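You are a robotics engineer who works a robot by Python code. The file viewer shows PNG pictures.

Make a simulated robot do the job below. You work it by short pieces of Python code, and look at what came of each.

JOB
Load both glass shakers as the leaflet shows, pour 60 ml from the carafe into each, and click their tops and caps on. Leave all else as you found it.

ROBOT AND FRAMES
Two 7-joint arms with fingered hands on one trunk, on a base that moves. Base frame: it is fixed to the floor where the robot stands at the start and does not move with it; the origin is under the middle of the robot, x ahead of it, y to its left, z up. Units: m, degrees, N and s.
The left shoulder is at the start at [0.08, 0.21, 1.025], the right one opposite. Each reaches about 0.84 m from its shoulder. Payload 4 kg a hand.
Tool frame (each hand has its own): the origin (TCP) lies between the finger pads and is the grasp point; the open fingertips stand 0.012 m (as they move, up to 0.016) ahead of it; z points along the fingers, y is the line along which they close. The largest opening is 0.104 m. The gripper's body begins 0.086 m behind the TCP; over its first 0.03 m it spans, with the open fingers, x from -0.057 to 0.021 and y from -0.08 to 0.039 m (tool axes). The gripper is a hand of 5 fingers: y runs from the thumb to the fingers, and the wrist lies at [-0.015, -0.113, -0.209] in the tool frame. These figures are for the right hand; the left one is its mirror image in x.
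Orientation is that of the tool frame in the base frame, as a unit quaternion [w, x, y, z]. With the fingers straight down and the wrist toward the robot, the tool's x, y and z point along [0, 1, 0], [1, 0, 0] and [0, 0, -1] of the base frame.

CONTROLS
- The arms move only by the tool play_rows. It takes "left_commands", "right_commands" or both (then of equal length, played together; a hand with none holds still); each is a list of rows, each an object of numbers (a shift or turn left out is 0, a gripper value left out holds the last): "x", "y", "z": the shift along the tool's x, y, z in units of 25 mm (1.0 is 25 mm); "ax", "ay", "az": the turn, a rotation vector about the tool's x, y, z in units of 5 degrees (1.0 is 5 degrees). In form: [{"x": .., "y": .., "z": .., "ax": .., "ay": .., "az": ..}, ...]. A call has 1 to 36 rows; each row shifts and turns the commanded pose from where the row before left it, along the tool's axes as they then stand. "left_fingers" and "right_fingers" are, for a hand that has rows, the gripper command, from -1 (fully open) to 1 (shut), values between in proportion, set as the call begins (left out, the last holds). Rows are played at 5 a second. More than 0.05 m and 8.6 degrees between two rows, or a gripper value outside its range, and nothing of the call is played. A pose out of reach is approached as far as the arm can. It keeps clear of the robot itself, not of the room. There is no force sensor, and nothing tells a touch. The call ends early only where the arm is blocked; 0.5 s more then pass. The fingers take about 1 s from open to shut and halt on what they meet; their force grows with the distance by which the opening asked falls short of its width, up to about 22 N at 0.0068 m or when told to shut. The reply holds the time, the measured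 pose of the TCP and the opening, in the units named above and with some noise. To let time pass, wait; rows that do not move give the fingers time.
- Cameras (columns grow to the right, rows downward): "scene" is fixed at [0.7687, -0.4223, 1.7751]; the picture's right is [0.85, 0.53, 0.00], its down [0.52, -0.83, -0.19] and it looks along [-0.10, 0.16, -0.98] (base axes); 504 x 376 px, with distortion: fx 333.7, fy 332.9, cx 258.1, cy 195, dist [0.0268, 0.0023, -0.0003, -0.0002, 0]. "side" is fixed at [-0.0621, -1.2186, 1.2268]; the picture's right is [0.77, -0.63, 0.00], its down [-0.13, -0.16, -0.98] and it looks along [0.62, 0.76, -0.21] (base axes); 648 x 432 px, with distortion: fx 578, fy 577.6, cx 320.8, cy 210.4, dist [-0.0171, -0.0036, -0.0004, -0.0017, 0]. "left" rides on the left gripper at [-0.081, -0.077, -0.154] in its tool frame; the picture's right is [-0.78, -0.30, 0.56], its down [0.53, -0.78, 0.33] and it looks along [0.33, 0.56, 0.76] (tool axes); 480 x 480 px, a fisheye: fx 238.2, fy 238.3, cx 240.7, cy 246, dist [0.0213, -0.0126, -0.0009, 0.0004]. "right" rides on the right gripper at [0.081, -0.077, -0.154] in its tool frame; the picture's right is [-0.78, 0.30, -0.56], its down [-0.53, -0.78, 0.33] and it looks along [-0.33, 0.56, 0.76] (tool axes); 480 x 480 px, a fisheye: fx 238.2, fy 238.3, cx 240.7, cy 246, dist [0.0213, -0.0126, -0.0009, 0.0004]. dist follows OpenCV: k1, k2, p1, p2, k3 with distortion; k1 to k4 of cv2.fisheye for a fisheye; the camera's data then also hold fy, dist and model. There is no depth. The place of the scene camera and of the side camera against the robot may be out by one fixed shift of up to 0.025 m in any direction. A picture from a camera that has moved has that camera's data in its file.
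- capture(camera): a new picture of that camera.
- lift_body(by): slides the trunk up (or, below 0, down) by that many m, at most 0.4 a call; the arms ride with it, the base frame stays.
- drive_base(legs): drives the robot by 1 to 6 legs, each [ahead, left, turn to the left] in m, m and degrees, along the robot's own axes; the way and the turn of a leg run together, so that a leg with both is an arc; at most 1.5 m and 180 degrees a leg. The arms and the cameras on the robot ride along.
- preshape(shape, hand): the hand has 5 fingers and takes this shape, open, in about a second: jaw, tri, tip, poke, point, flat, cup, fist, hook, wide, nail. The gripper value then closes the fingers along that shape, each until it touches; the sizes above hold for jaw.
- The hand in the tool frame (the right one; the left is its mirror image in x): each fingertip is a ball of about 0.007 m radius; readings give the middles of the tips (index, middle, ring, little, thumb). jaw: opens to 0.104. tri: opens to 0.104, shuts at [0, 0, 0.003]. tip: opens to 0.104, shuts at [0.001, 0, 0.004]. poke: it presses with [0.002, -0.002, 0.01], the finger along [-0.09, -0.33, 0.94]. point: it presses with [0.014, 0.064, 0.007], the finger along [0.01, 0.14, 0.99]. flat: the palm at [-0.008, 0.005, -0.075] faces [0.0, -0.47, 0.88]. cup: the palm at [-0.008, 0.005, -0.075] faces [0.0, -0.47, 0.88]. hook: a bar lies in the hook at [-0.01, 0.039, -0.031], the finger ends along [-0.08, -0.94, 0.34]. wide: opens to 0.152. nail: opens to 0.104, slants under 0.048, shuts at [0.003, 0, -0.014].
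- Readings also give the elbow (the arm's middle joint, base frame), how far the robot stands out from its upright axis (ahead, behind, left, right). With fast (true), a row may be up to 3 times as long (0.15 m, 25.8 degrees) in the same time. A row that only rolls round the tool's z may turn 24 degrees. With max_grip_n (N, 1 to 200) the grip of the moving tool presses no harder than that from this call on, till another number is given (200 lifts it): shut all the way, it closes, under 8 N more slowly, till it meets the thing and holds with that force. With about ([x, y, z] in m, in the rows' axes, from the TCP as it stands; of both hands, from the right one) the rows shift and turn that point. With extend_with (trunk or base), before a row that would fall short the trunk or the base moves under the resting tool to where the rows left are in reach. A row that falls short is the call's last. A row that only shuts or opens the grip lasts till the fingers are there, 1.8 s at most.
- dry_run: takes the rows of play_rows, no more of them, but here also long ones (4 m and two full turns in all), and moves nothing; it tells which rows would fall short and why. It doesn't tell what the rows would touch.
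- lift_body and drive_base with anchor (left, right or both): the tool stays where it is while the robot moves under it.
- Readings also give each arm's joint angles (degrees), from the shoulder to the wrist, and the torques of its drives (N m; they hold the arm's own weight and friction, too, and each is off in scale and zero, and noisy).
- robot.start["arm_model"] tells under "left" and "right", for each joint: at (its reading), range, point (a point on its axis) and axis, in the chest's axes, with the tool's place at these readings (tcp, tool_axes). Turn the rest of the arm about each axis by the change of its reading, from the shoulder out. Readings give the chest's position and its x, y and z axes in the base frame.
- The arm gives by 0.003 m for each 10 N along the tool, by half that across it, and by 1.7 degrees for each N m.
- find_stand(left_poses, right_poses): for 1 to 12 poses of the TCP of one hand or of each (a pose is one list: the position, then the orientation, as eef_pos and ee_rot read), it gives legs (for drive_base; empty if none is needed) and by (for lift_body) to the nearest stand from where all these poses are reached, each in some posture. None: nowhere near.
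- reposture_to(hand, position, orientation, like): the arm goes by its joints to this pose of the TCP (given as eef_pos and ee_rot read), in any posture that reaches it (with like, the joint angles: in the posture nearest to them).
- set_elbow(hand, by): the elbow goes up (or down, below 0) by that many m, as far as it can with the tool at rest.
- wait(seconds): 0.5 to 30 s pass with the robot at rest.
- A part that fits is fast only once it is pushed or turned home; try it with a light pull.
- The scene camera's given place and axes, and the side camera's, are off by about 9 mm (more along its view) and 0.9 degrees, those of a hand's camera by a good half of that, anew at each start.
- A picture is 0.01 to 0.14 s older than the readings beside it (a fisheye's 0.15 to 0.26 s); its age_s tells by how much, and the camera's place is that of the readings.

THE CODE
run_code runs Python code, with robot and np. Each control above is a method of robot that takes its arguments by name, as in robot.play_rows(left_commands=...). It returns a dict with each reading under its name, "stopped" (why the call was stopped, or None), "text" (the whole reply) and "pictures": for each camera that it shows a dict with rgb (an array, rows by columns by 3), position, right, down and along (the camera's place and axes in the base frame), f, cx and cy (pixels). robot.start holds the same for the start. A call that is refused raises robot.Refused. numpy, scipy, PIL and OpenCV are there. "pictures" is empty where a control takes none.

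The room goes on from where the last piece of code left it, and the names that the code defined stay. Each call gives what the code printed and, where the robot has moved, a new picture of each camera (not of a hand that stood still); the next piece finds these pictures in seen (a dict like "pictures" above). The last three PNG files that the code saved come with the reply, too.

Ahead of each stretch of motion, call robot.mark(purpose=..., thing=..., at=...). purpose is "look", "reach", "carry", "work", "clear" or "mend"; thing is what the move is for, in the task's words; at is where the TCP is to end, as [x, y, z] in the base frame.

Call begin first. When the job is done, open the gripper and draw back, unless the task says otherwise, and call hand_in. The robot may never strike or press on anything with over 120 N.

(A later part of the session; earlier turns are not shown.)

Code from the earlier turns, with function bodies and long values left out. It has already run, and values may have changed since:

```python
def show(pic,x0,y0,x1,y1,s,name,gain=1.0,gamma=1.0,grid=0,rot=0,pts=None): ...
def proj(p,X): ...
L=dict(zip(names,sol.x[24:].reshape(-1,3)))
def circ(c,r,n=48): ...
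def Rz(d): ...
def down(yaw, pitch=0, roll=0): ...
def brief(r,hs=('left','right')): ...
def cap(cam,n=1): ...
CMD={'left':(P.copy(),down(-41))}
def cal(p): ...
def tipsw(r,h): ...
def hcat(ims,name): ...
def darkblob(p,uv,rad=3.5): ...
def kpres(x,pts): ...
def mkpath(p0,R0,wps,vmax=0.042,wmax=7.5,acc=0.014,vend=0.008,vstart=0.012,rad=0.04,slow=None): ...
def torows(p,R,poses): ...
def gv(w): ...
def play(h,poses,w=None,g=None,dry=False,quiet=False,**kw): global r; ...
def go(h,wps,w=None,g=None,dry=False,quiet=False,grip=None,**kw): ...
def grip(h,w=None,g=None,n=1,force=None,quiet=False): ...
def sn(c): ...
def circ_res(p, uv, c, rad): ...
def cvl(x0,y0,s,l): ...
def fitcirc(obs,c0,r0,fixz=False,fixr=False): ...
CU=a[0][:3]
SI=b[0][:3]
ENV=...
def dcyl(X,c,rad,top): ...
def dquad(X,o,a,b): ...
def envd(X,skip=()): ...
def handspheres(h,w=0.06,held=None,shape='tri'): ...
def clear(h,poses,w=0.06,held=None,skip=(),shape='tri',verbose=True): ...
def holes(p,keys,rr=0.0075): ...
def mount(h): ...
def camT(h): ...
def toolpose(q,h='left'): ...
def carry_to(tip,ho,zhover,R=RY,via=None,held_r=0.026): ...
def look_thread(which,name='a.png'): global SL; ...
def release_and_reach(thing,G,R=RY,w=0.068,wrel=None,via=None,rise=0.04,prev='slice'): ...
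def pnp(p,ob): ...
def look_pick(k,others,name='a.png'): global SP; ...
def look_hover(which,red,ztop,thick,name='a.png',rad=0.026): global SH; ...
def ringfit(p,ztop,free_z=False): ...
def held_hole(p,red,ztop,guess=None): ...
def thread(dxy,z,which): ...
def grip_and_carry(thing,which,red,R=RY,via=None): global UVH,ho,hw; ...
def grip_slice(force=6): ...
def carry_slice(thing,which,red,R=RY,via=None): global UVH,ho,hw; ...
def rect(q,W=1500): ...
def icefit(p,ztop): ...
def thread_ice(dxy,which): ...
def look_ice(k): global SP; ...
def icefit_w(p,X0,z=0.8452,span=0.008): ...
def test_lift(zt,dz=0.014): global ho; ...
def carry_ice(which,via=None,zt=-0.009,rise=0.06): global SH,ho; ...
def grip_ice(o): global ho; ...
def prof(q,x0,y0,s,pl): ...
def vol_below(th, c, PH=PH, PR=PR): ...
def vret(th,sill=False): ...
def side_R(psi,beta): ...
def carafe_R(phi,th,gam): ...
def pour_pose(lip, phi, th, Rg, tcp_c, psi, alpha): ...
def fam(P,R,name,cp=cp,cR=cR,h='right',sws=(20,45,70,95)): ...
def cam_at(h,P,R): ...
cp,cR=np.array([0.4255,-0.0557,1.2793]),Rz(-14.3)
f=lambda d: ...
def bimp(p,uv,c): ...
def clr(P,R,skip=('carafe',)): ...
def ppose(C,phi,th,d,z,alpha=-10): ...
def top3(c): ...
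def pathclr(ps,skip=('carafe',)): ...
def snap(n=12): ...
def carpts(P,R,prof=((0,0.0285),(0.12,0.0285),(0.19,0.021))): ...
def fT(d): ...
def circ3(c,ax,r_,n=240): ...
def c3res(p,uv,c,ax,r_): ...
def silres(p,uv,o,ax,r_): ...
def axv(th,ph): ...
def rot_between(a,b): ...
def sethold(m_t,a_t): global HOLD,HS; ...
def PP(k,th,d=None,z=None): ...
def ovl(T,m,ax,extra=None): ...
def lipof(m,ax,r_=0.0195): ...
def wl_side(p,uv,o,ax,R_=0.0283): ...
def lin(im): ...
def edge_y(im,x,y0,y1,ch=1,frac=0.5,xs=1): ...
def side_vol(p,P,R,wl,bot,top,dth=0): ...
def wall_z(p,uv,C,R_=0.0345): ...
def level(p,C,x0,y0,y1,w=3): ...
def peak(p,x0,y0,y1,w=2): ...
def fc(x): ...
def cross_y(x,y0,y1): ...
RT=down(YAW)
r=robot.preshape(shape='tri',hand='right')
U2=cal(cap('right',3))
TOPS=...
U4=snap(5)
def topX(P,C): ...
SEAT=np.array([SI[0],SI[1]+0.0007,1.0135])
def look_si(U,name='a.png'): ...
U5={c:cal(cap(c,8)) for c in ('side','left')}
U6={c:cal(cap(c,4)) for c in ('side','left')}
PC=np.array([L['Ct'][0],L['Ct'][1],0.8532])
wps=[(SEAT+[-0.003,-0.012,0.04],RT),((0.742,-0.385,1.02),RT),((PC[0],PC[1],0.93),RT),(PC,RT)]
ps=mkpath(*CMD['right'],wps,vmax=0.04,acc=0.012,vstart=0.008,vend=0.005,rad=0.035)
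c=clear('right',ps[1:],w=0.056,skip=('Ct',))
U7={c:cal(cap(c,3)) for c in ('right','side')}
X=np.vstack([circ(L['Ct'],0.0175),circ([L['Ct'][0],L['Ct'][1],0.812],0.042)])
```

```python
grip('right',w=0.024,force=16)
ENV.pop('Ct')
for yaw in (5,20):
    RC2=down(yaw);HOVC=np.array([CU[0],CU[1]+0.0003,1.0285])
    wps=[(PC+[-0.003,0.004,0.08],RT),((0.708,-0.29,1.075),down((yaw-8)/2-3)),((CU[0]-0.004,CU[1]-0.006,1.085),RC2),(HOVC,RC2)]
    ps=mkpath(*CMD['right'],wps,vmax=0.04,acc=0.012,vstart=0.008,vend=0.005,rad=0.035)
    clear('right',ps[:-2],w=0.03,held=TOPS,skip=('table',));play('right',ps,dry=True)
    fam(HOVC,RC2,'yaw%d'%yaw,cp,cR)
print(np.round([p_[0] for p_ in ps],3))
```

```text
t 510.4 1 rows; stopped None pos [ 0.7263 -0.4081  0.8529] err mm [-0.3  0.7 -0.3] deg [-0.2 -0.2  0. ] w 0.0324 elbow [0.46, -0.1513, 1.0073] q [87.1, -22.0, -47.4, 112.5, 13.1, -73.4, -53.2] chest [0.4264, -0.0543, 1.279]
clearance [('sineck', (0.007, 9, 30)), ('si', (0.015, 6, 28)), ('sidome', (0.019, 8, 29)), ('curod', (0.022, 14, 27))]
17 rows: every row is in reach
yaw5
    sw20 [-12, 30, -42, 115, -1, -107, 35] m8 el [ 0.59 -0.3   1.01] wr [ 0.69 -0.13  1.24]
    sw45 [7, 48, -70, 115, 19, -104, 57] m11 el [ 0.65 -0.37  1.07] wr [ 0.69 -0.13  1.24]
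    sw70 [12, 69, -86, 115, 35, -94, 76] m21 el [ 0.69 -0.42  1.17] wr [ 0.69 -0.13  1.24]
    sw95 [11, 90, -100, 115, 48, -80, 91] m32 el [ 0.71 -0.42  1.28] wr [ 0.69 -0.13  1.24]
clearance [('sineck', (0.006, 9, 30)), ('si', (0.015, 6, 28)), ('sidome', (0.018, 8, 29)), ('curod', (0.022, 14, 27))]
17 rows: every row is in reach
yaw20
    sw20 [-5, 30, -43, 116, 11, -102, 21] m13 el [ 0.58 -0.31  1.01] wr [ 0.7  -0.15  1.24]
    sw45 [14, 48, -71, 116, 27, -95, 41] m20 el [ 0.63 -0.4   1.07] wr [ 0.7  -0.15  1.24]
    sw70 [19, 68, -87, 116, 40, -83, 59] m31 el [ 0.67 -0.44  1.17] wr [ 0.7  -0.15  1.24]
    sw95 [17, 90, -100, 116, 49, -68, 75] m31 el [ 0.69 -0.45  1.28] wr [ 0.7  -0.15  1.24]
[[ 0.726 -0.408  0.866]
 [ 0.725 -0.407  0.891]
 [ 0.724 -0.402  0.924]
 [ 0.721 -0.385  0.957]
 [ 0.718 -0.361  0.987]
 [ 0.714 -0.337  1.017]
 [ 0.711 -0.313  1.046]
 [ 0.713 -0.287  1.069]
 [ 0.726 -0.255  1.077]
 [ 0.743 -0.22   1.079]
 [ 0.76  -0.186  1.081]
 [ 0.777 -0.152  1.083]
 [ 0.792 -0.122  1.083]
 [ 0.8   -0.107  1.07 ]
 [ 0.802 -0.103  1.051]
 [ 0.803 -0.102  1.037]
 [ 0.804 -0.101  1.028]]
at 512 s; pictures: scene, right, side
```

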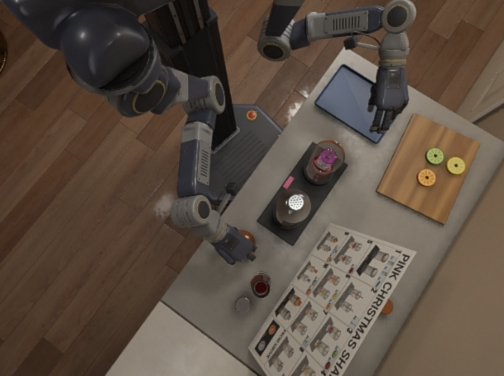

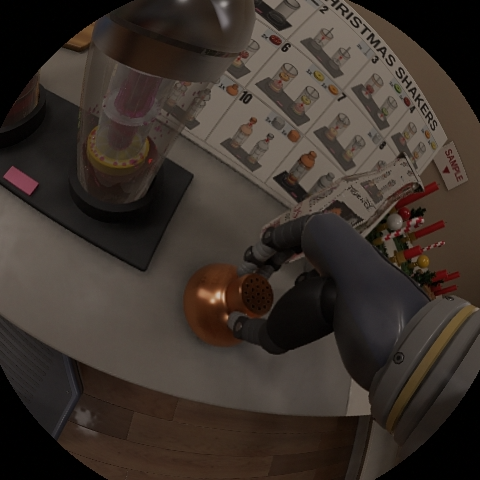

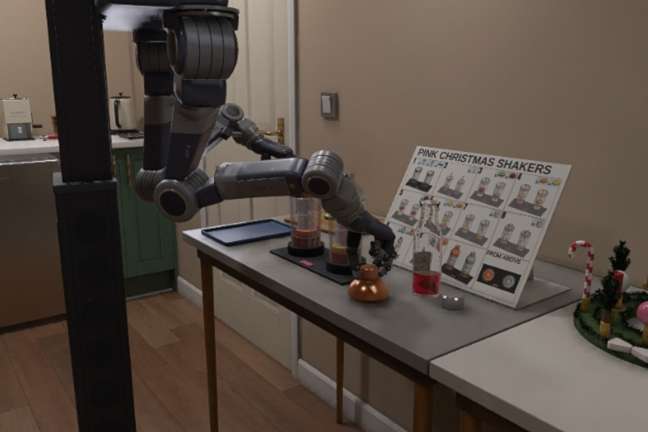

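```python
RC2=down(18)
wps=[(PC+[-0.006,0.004,0.08],RT),((0.692,-0.255,1.08),down(4)),((CU[0]-0.004,CU[1]-0.004,1.085),RC2),(HOVC,RC2)]
ps=mkpath(*CMD['right'],wps,vmax=0.04,acc=0.012,vstart=0.008,vend=0.005,rad=0.035)
c=clear('right',ps[:-2],w=0.03,held=TOPS,skip=('table',));assert c>0.016 and play('right',ps,dry=True)
robot.mark(purpose='carry',thing='copper top onto the copper shaker',at=[CU[0],CU[1],1.016])
play('right',ps);brief(r,('right',))
U8=snap(4)
X=topX(HOVC,CU)
hcat([show(U8['side'],275,145,335,210,11,None,gain=1.7,grid=10),show(U8['side'],275,145,335,210,11,None,gain=1.7,pts=proj(U8['side'],X))],'a.png')
hcat([show(U8['left'],250,55,370,180,6.5,None,gain=1.6,grid=10),show(U8['left'],250,55,370,180,6.5,None,gain=1.6,pts=proj(U8['left'],X))],'b.png')
hcat([show(U['right'],140,220,320,380,4.4,None,gain=1.7,grid=20) for U in (U4,U8)],'c.png')
```

```text
clearance [('si', (0.018, 6, 28)), ('curod', (0.023, 14, 27)), ('sidome', (0.028, 7, 29)), ('sineck', (0.029, 9, 30))]
17 rows: right hand would fall short: row 8 (row 8: the arm would meet the robot's body; short by 0.04 m and 2.0 degrees; another posture of the arm reaches the last pose; with extend_with the robot looks for a place from which the rows are in reach)
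right fingertips at the last pose, as now bent (base frame): [[0.82, -0.086, 1.025], [0.829, -0.101, 1.025], [0.807, -0.125, 1.095], [0.809, -0.137, 1.1], [0.781, -0.107, 1.026]]
Traceback (most recent call last):
  File "code158", line 4, in <module>
    c=clear('right',ps[:-2],w=0.03,held=TOPS,skip=('table',));assert c>0.016 and play('right',ps,dry=True)
                                                                     ^^^^^^^^^^^^^^^^^^^^^^^^^^^^^^^^^^^^^
AssertionError
at 515 s; pictures: scene, side
```

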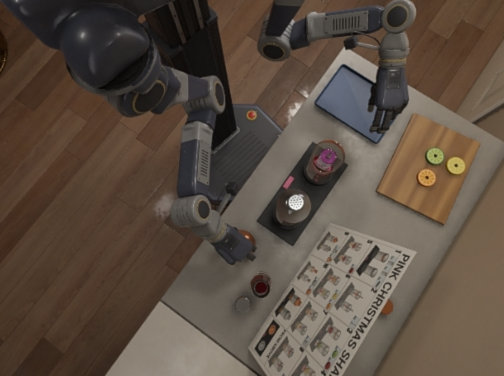

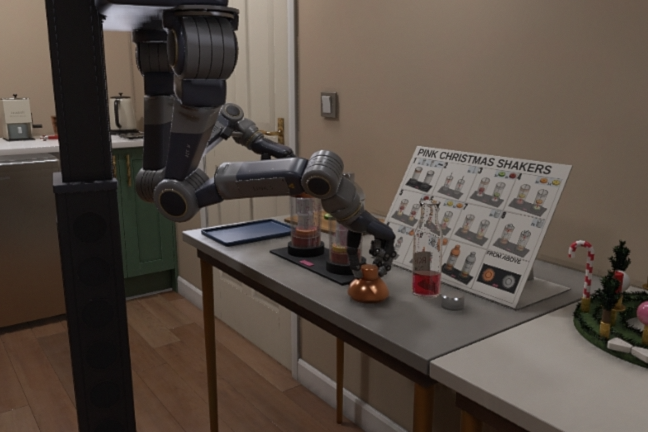

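```python
cands={}
for nm,w1,w2,y1,y2 in (('a',(0.735,-0.385,1.04),(0.765,-0.27,1.108),-3,8),('b',(0.74,-0.385,1.05),(0.79,-0.28,1.108),-3,8),('c',(0.725,-0.37,1.04),(0.735,-0.25,1.10),0,10)):
    wps=[(PC+[0,0.0,0.07],RT),(w1,down(y1)),(w2,down(y2)),((CU[0]-0.002,CU[1]-0.004,1.085),RC2),(HOVC,RC2)]
    ps=mkpath(*CMD['right'],wps,vmax=0.04,acc=0.012,vstart=0.008,vend=0.005,rad=0.04)
    c=clear('right',ps[:-2],w=0.03,held=TOPS,skip=('table',));ok=play('right',ps,dry=True);cands[nm]=(ps,c,ok)
```

```text
clearance [('sineck', (0.009, 8, 28)), ('sidome', (0.021, 7, 27)), ('si', (0.023, 7, 27)), ('curod', (0.023, 15, 27))]
18 rows: every row is in reach
clearance [('sineck', (0.009, 8, 27)), ('curod', (0.023, 15, 27)), ('sidome', (0.024, 7, 27)), ('si', (0.027, 7, 27))]
18 rows: every row is in reach
clearance [('sineck', (0.009, 8, 29)), ('sidome', (0.019, 7, 28)), ('si', (0.021, 7, 28)), ('curod', (0.023, 14, 27))]
17 rows: every row is in reach
at 520 s; pictures: scene, side
```

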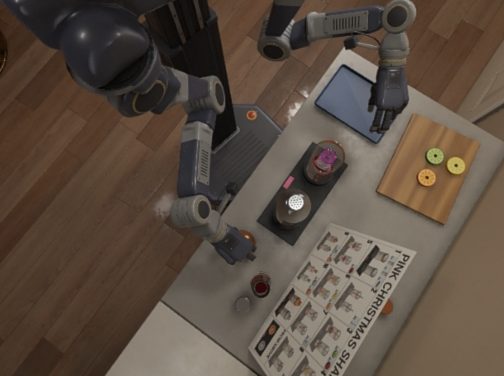

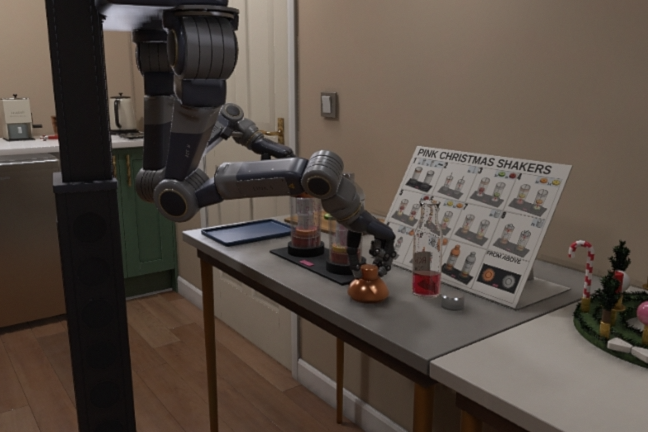

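```python
wps=[(PC+[0,0.0,0.07],RT),((0.742,-0.39,1.075),down(-3)),((0.785,-0.275,1.122),down(8)),((CU[0]-0.002,CU[1]-0.004,1.09),RC2),(HOVC,RC2)]
ps=mkpath(*CMD['right'],wps,vmax=0.04,acc=0.012,vstart=0.008,vend=0.005,rad=0.04)
c=clear('right',ps[:-2],w=0.03,held=TOPS,skip=('table',));assert c>0.018 and play('right',ps,dry=True)
robot.mark(purpose='carry',thing='copper top onto the copper shaker',at=[CU[0],CU[1],1.016])
play('right',ps);brief(r,('right',))
U8=snap(4)
X=topX(HOVC,CU)
hcat([show(U8['side'],275,145,335,210,11,None,gain=1.7,grid=10),show(U8['side'],275,145,335,210,11,None,gain=1.7,pts=proj(U8['side'],X))],'a.png')
hcat([show(U8['left'],250,55,370,180,6.5,None,gain=1.6,grid=10),show(U8['left'],250,55,370,180,6.5,None,gain=1.6,pts=proj(U8['left'],X))],'b.png')
hcat([show(U['right'],140,220,320,380,4.4,None,gain=1.7,grid=20) for U in (U4,U8)],'c.png')
```

```text
clearance [('curod', (0.024, 15, 27)), ('sineck', (0.026, 8, 27)), ('cu', (0.031, 15, 26)), ('carafe', (0.042, 2, 7))]
18 rows: every row is in reach
t 527.6 18 rows; stopped None pos [ 0.8029 -0.1017  1.0289] err mm [-0.9 -1.   0.4] deg [-0.  -0.3  0.1] w 0.0291 elbow [0.6565, -0.4274, 1.1201] q [16.4, 58.7, -80.3, 116.6, 32.9, -90.5, 53.9] chest [0.4264, -0.0549, 1.28]
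t 527.6 stopped None base [0.4276, -0.0524, -14.3] chest [0.4264, -0.0549, 1.28]
right [0.8029, -0.1017, 1.0289] [0.002, 0.587, 0.809, 0.001] w 0.0291 tri 
  q [16.4, 58.7, -80.3, 116.6, 32.9, -90.5, 53.9] elbow [0.6565, -0.4274, 1.1201] 
  tq [0.45, 8.63, 3.39, 3.97, -0.67, 0.91, 0.15] 
  tips [[0.0079, 0.0195, 0.0034], [-0.0095, 0.0201, 0.0033], [-0.0249, -0.004, -0.0663], [-0.0362, -0.0059, -0.0707], [0.0003, -0.0218, 0.0028]]
at 536 s; pictures: scene, right, side, a.png, b.png, c.png
```

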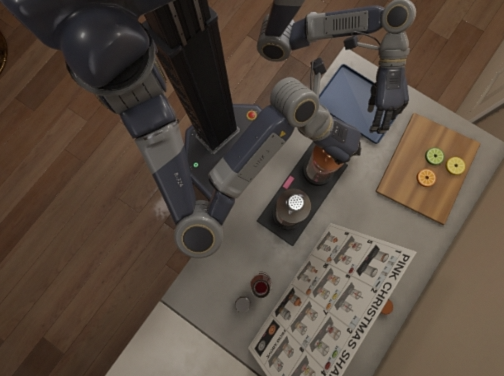

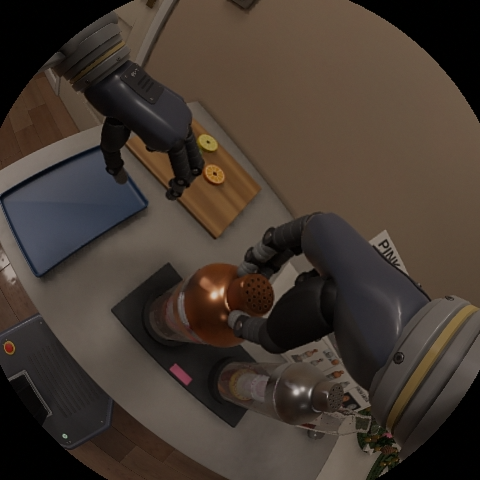

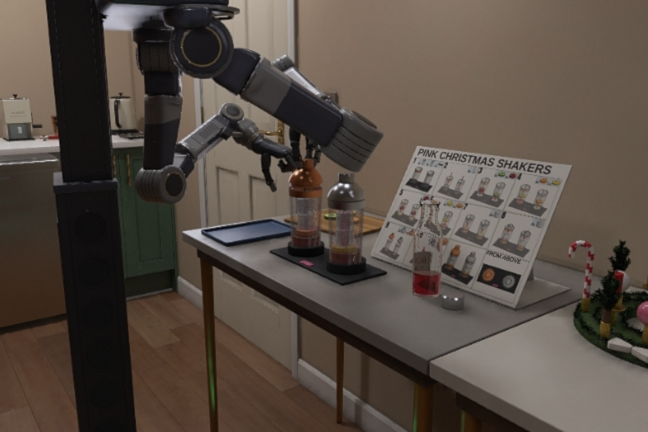

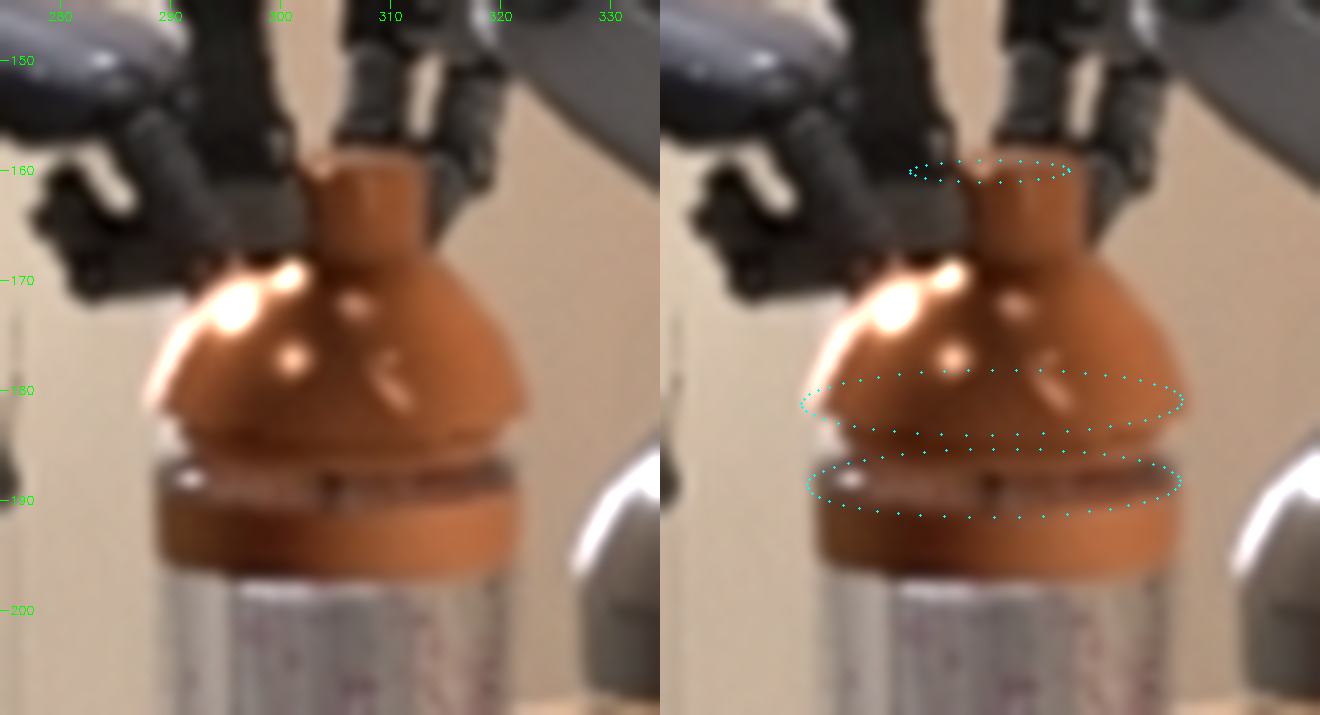

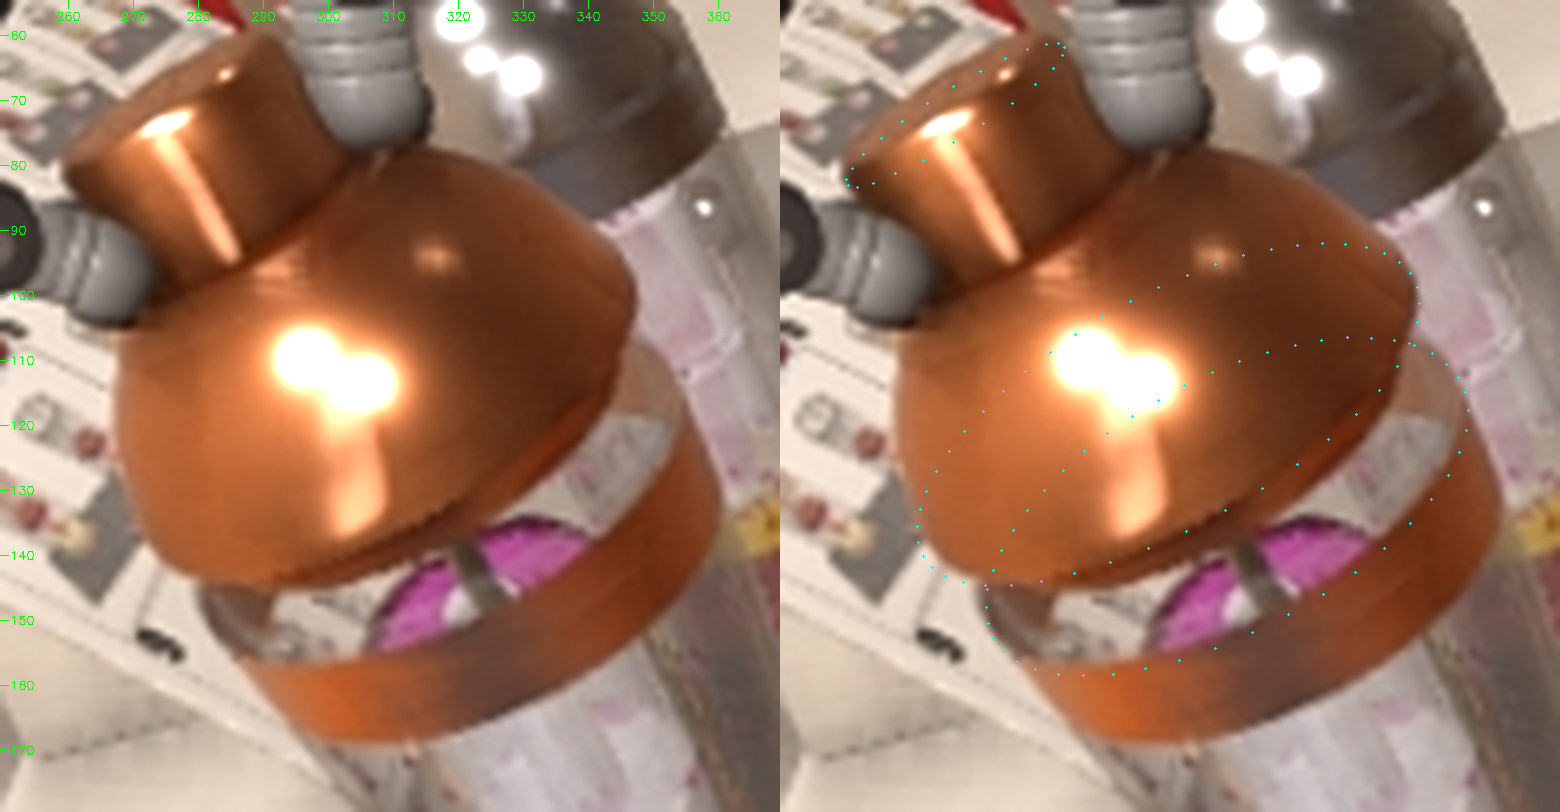

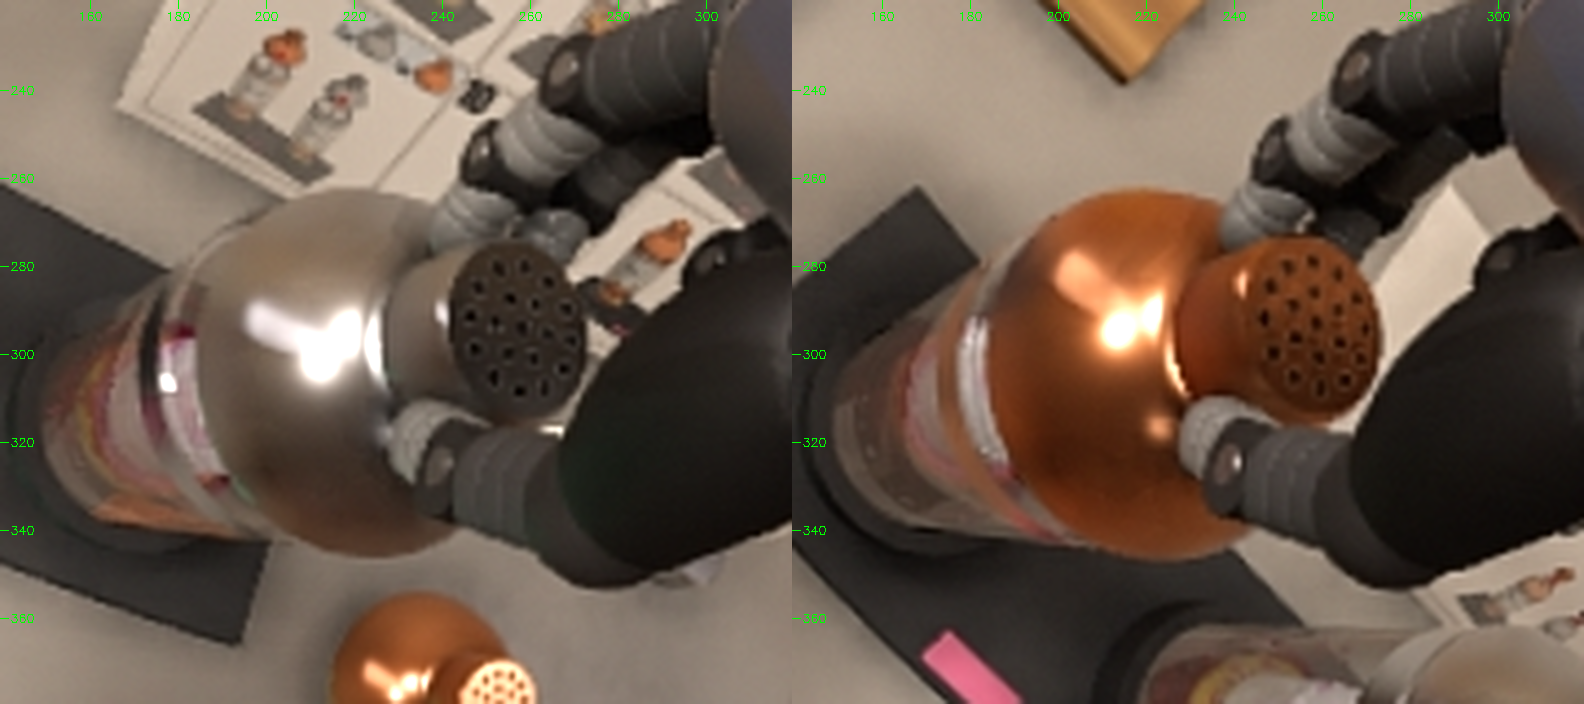

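```python
SEATC=np.array([HOVC[0],HOVC[1],1.0135])
robot.mark(purpose='work',thing='press the copper top home',at=(SEATC-[0,0,0.007]).tolist())
play('right',[(SEATC+[0,0,dz],RC2) for dz in (0.011,0.0065,0.003,0,-0.0025,-0.005,-0.007)]);print(r['right_joint torques'])
U9={c:cal(cap(c,3)) for c in ('side','left')}
robot.mark(purpose='work',thing='light pull on the copper top',at=(SEATC+[0,0,0.01]).tolist())
play('right',[(SEATC+[0,0,dz],RC2) for dz in (-0.002,0.003,0.007,0.010)]);print(r['right_joint torques'])
U10={c:cal(cap(c,3)) for c in ('side','left')}
hcat([show(U['side'],275,150,335,262,8,None,gain=1.8,grid=10) for U in (U8,U9,U10)],'a.png')
hcat([show(U['left'],255,65,400,260,5,None,gain=1.7,grid=10) for U in (U9,U10)],'b.png')
for U in (U8,U9,U10): print(np.round(U['side']['f32'][186:200,314,1]).astype(int),np.round(U['side']['f32'][226:241,301:306,1].mean(1)).astype(int))
```

```text
t 538.8 7 rows; stopped None pos [ 0.8041 -0.1005  1.0163] err mm [0.3 0.2 9.8] deg [ 0.4 -1.3 -0. ] w 0.0299 elbow [0.6553, -0.4279, 1.1177] q [17.7, 57.4, -83.2, 116.1, 30.2, -87.5, 54.3] chest [0.4235, -0.0543, 1.2814]
[0.15, 4.79, -0.84, -2.09, 1.06, -0.83, -0.11]
t 543.5 4 rows; stopped None pos [ 0.8043 -0.1004  1.0217] err mm [ 0.5  0.3 -1.8] deg [-0.1 -0.2 -0. ] w 0.0288 elbow [0.6548, -0.4258, 1.1201] q [16.4, 58.3, -81.3, 116.3, 32.0, -89.7, 54.3] chest [0.4278, -0.0542, 1.2789]
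[-0.58, 10.16, 4.89, 4.82, -1.05, 1.38, 0.14]
[46 40 30 38 46 62 65 63 63 62 61 67 78 80] [63 63 62 63 77 67 40 35 36 31 28 36 40 25 22]
[49 50 53 45 38 54 58 59 58 57 58 64 77 78] [63 68 68 67 65 59 37 34 35 30 28 34 39 27 25]
[51 41 35 62 65 66 65 65 66 69 77 80 81 81] [66 67 72 66 43 36 36 34 29 31 46 36 25 26 29]
at 547 s; pictures: scene, right, side, a.png, b.png
```

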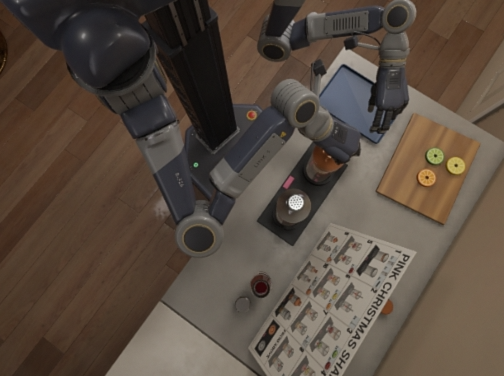

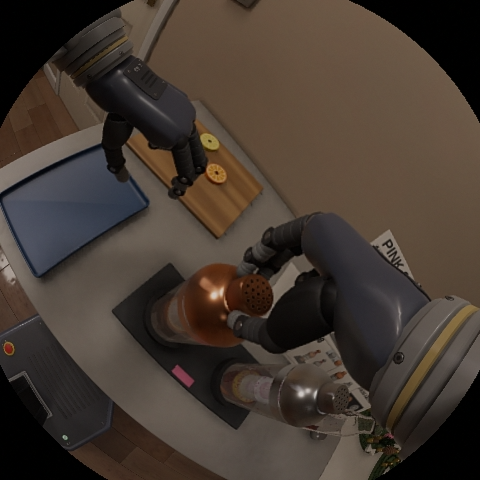

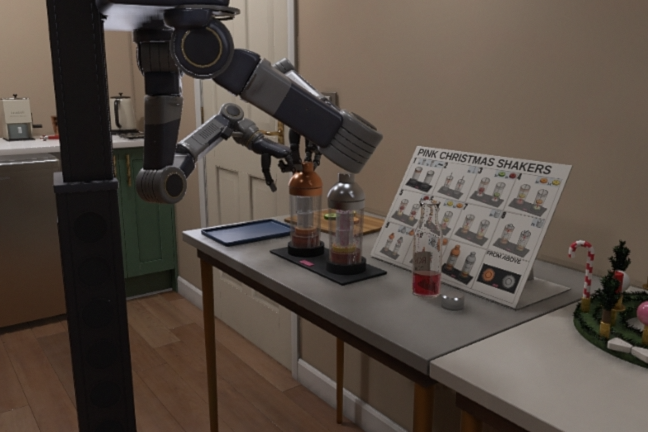

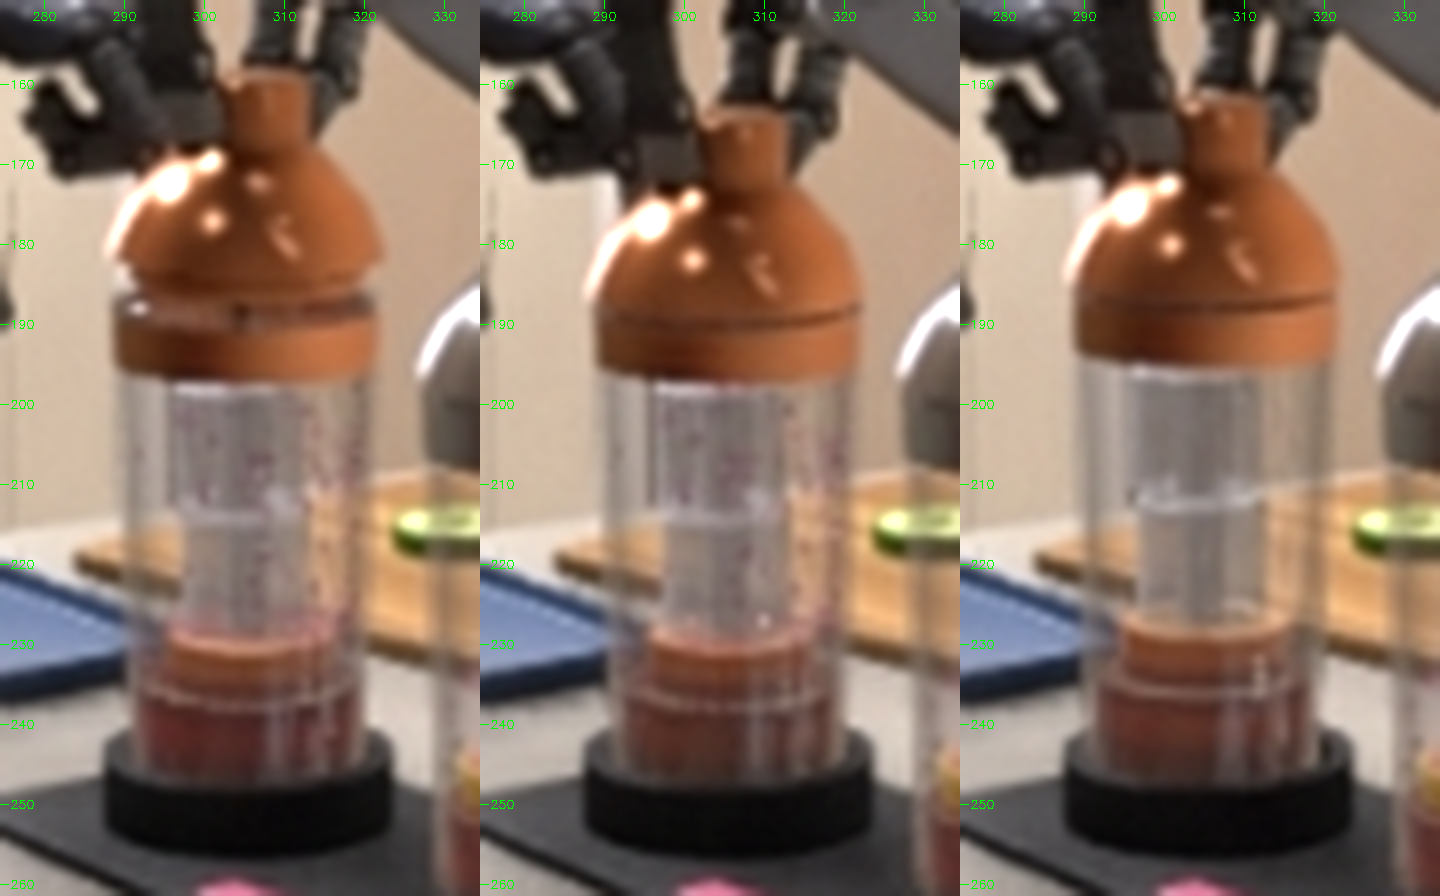

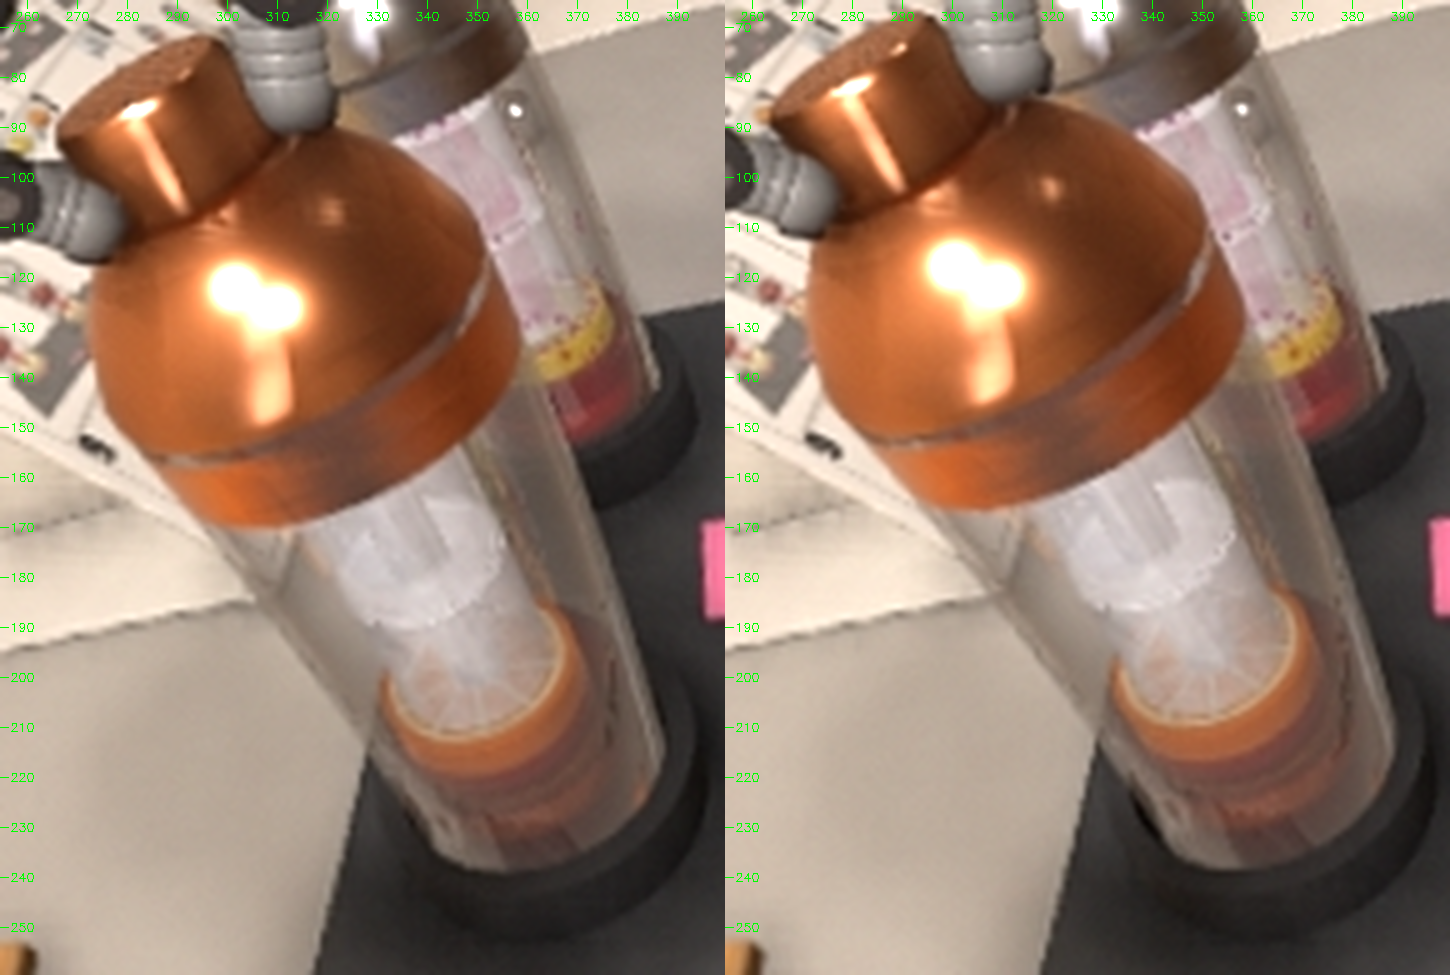

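```python
ENV.pop('curod');ENV['cu']=(CU[:2],0.042,0.995);ENV['cudome']=(CU[:2],0.03,1.005);ENV['cuneck']=(CU[:2],0.018,1.028)
robot.mark(purpose='clear',thing='copper shaker with its top',at=(SEATC+[0,0,0.04]).tolist())
play('right',[(SEATC+[0,0,dz],RC2) for dz in (0.0065,0.0035)],quiet=True)
grip('right',w=0.062)
PSC=np.array([L['Scap'][0],L['Scap'][1],0.8155])
for yaw in (-10,0,10,20,30):
    X=PSC+handspheres('right',0.062)[:,:3]@down(yaw).T;S_=handspheres('right',0.062)
    print(yaw,top3({k:float((v-S_[:,3]).min()) for k,v in envd(X,('Scap','table')).items()}))
fam(PSC,down(5),'cap',cp,cR)
RSC=down(5)
wps=[(SEATC+[0,-0.012,0.045],RC2),((0.78,-0.27,1.08),down(10)),((0.775,-0.47,1.05),RSC),((PSC[0]-0.004,PSC[1]-0.006,0.96),RSC),(PSC+[0,0,0.035],RSC)]
ps=mkpath(*CMD['right'],wps,vmax=0.044,acc=0.012,vstart=0.008,vend=0.006,rad=0.04)
c=clear('right',ps[1:],w=0.062);play('right',ps,dry=True)
```

```text
t 550.6 1 rows; stopped None pos [ 0.8026 -0.1012  1.017 ] err mm [-1.2 -0.5 -0. ] deg [-0.1 -0.2 -0. ] w 0.0627 elbow [0.6544, -0.4252, 1.1192] q [17.1, 57.5, -82.3, 116.0, 31.1, -88.8, 54.0] chest [0.4267, -0.0549, 1.279]
-10 [('carafe', 0.026), ('leaflet', 0.031), ('si', 0.128), ('sidome', 0.14)]
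0 [('carafe', 0.025), ('leaflet', 0.031), ('si', 0.144), ('sidome', 0.156)]
10 [('carafe', 0.022), ('leaflet', 0.031), ('si', 0.162), ('sidome', 0.174)]
20 [('carafe', 0.018), ('leaflet', 0.032), ('si', 0.181), ('sidome', 0.193)]
30 [('carafe', 0.011), ('leaflet', 0.034), ('si', 0.201), ('sidome', 0.213)]
cap
    sw20 [62, 26, -41, 71, 44, -64, -49] m45 el [ 0.47 -0.39  1.  ] wr [ 0.71 -0.57  1.02]
    sw45 [76, 38, -74, 71, 59, -53, -38] m31 el [ 0.43 -0.46  1.04] wr [ 0.71 -0.57  1.02]
    sw70 [78, 52, -96, 71, 73, -40, -30] m29 el [ 0.42 -0.51  1.1 ] wr [ 0.71 -0.57  1.02]
    sw95 [74, 66, -114, 71, 91, -26, -26] m33 el [ 0.44 -0.55  1.17] wr [ 0.71 -0.57  1.02]
clearance [('carafe', (0.002, 11, 0)), ('cuneck', (0.01, 0, 0)), ('cudome', (0.018, 0, 0)), ('Scap', (0.019, 17, 8))]
19 rows: every row is in reach
at 552 s; pictures: scene, right, side
```

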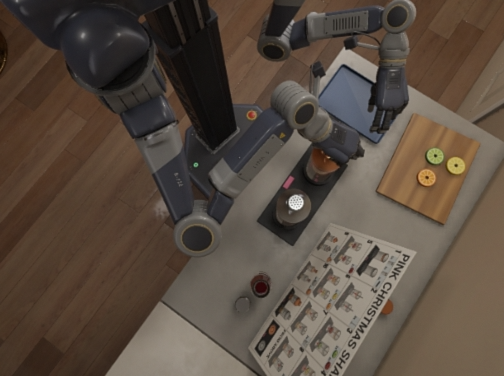

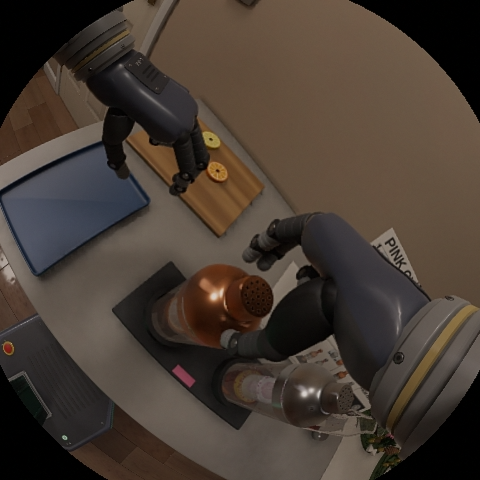

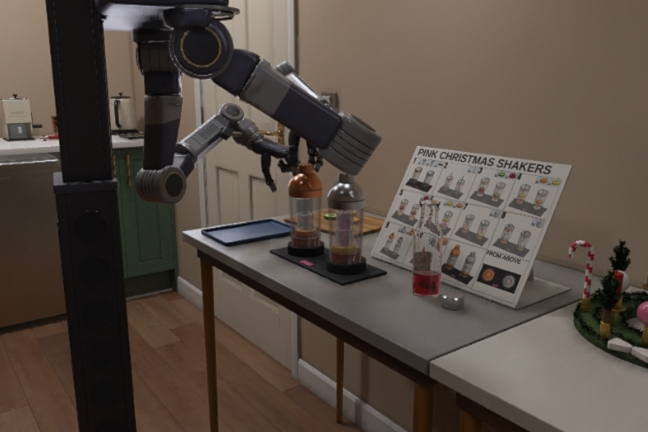

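```python
RSC=down(-4)
wps=[(SEATC+[0,-0.010,0.05],RC2),((0.775,-0.28,1.078),down(9)),((0.745,-0.46,1.03),down(0)),((0.775,-0.555,0.92),RSC),(PSC+[-0.004,-0.002,0.05],RSC),(PSC,RSC)]
ps=mkpath(*CMD['right'],wps,vmax=0.044,acc=0.012,vstart=0.008,vend=0.005,rad=0.04)
c=clear('right',ps[3:],w=0.062,skip=('Scap','table'));assert c>0.018 and play('right',ps,dry=True)
print(np.round([p_[0] for p_ in ps[-6:]],3))
robot.mark(purpose='reach',thing='silver cap',at=PSC.tolist())
play('right',ps);brief(r,('right',))
U11={c:cal(cap(c,3)) for c in ('right','side')}
X=np.vstack([circ(L['Scap'],0.021),circ([*L['Scap'][:2],0.802],0.021)])
hcat([show(U11['right'],190,230,310,370,6,None,gain=1.8,grid=20,pts=proj(U11['right'],X)),show(U11['side'],420,255,490,325,12,None,gain=1.6,grid=10,pts=proj(U11['side'],X))],'a.png')
```

```text
clearance [('carafe', (0.002, 8, 1)), ('cuneck', (0.015, 0, 0)), ('cudome', (0.028, 0, 0)), ('leaflet', (0.031, 15, 1))]
Traceback (most recent call last):
  File "code163", line 4, in <module>
    c=clear('right',ps[3:],w=0.062,skip=('Scap','table'));assert c>0.018 and play('right',ps,dry=True)
                                                                 ^^^^^^^^^^^^^^^^^^^^^^^^^^^^^^^^^^^^^
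AssertionError
at 552 s; pictures: none, as the robot has not moved
```

```python
wps=[(SEATC+[0,-0.008,0.052],RC2),((0.785,-0.28,1.08),down(9)),((0.795,-0.565,1.05),RSC),(PSC+[-0.003,-0.004,0.06],RSC),(PSC,RSC)]
ps=mkpath(*CMD['right'],wps,vmax=0.044,acc=0.012,vstart=0.008,vend=0.005,rad=0.06)
sv=CMD['right'];CMD['right']=ps[2];c=clear('right',ps[3:],w=0.062,skip=('Scap','table'));CMD['right']=sv
assert c>0.018 and play('right',ps,dry=True)
print(np.round([p_[0] for p_ in ps[-6:]],3))
robot.mark(purpose='reach',thing='silver cap',at=PSC.tolist())
play('right',ps);brief(r,('right',))
U11={c:cal(cap(c,3)) for c in ('right','side')}
X=np.vstack([circ(L['Scap'],0.021),circ([*L['Scap'][:2],0.802],0.021)])
hcat([show(U11['right'],190,230,310,370,6,None,gain=1.8,grid=20,pts=proj(U11['right'],X)),show(U11['side'],420,255,490,325,12,None,gain=1.6,grid=10,pts=proj(U11['side'],X))],'a.png')
```

```text
clearance [('carafe', (0.026, 17, 15)), ('leaflet', (0.031, 17, 1)), ('sineck', (0.039, 3, 0)), ('cuneck', (0.041, 0, 0))]
21 rows: every row is in reach
[[ 0.809 -0.555  0.926]
 [ 0.813 -0.552  0.89 ]
 [ 0.816 -0.549  0.861]
 [ 0.817 -0.548  0.839]
 [ 0.818 -0.547  0.824]
 [ 0.818 -0.546  0.816]]
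t 560.7 21 rows; stopped None pos [ 0.8178 -0.5481  0.8144] err mm [-0.5 -1.8 -1.1] deg [0.3 0.2 0.3] w 0.0628 elbow [0.4213, -0.4503, 1.0335] q [78.3, 36.4, -76.9, 74.5, 50.1, -50.6, -24.5] chest [0.427, -0.0548, 1.2791]
t 560.7 stopped None base [0.4276, -0.0524, -14.3] chest [0.427, -0.0548, 1.2791]
right [0.8178, -0.5481, 0.8144] [-0.003, 0.73, 0.684, 0.0] w 0.0628 tri 
  q [78.3, 36.4, -76.9, 74.5, 50.1, -50.6, -24.5] elbow [0.4213, -0.4503, 1.0335] 
  tq [-0.03, 8.6, 2.78, 6.83, 0.4, 1.11, 0.12] 
  tips [[0.0082, 0.037, 0.0047], [-0.0084, 0.0378, 0.0037], [-0.0255, -0.0065, -0.0558], [-0.0358, -0.0092, -0.0616], [0.0006, -0.039, 0.0028]]
at 564 s; pictures: scene, right, side, a.png
```

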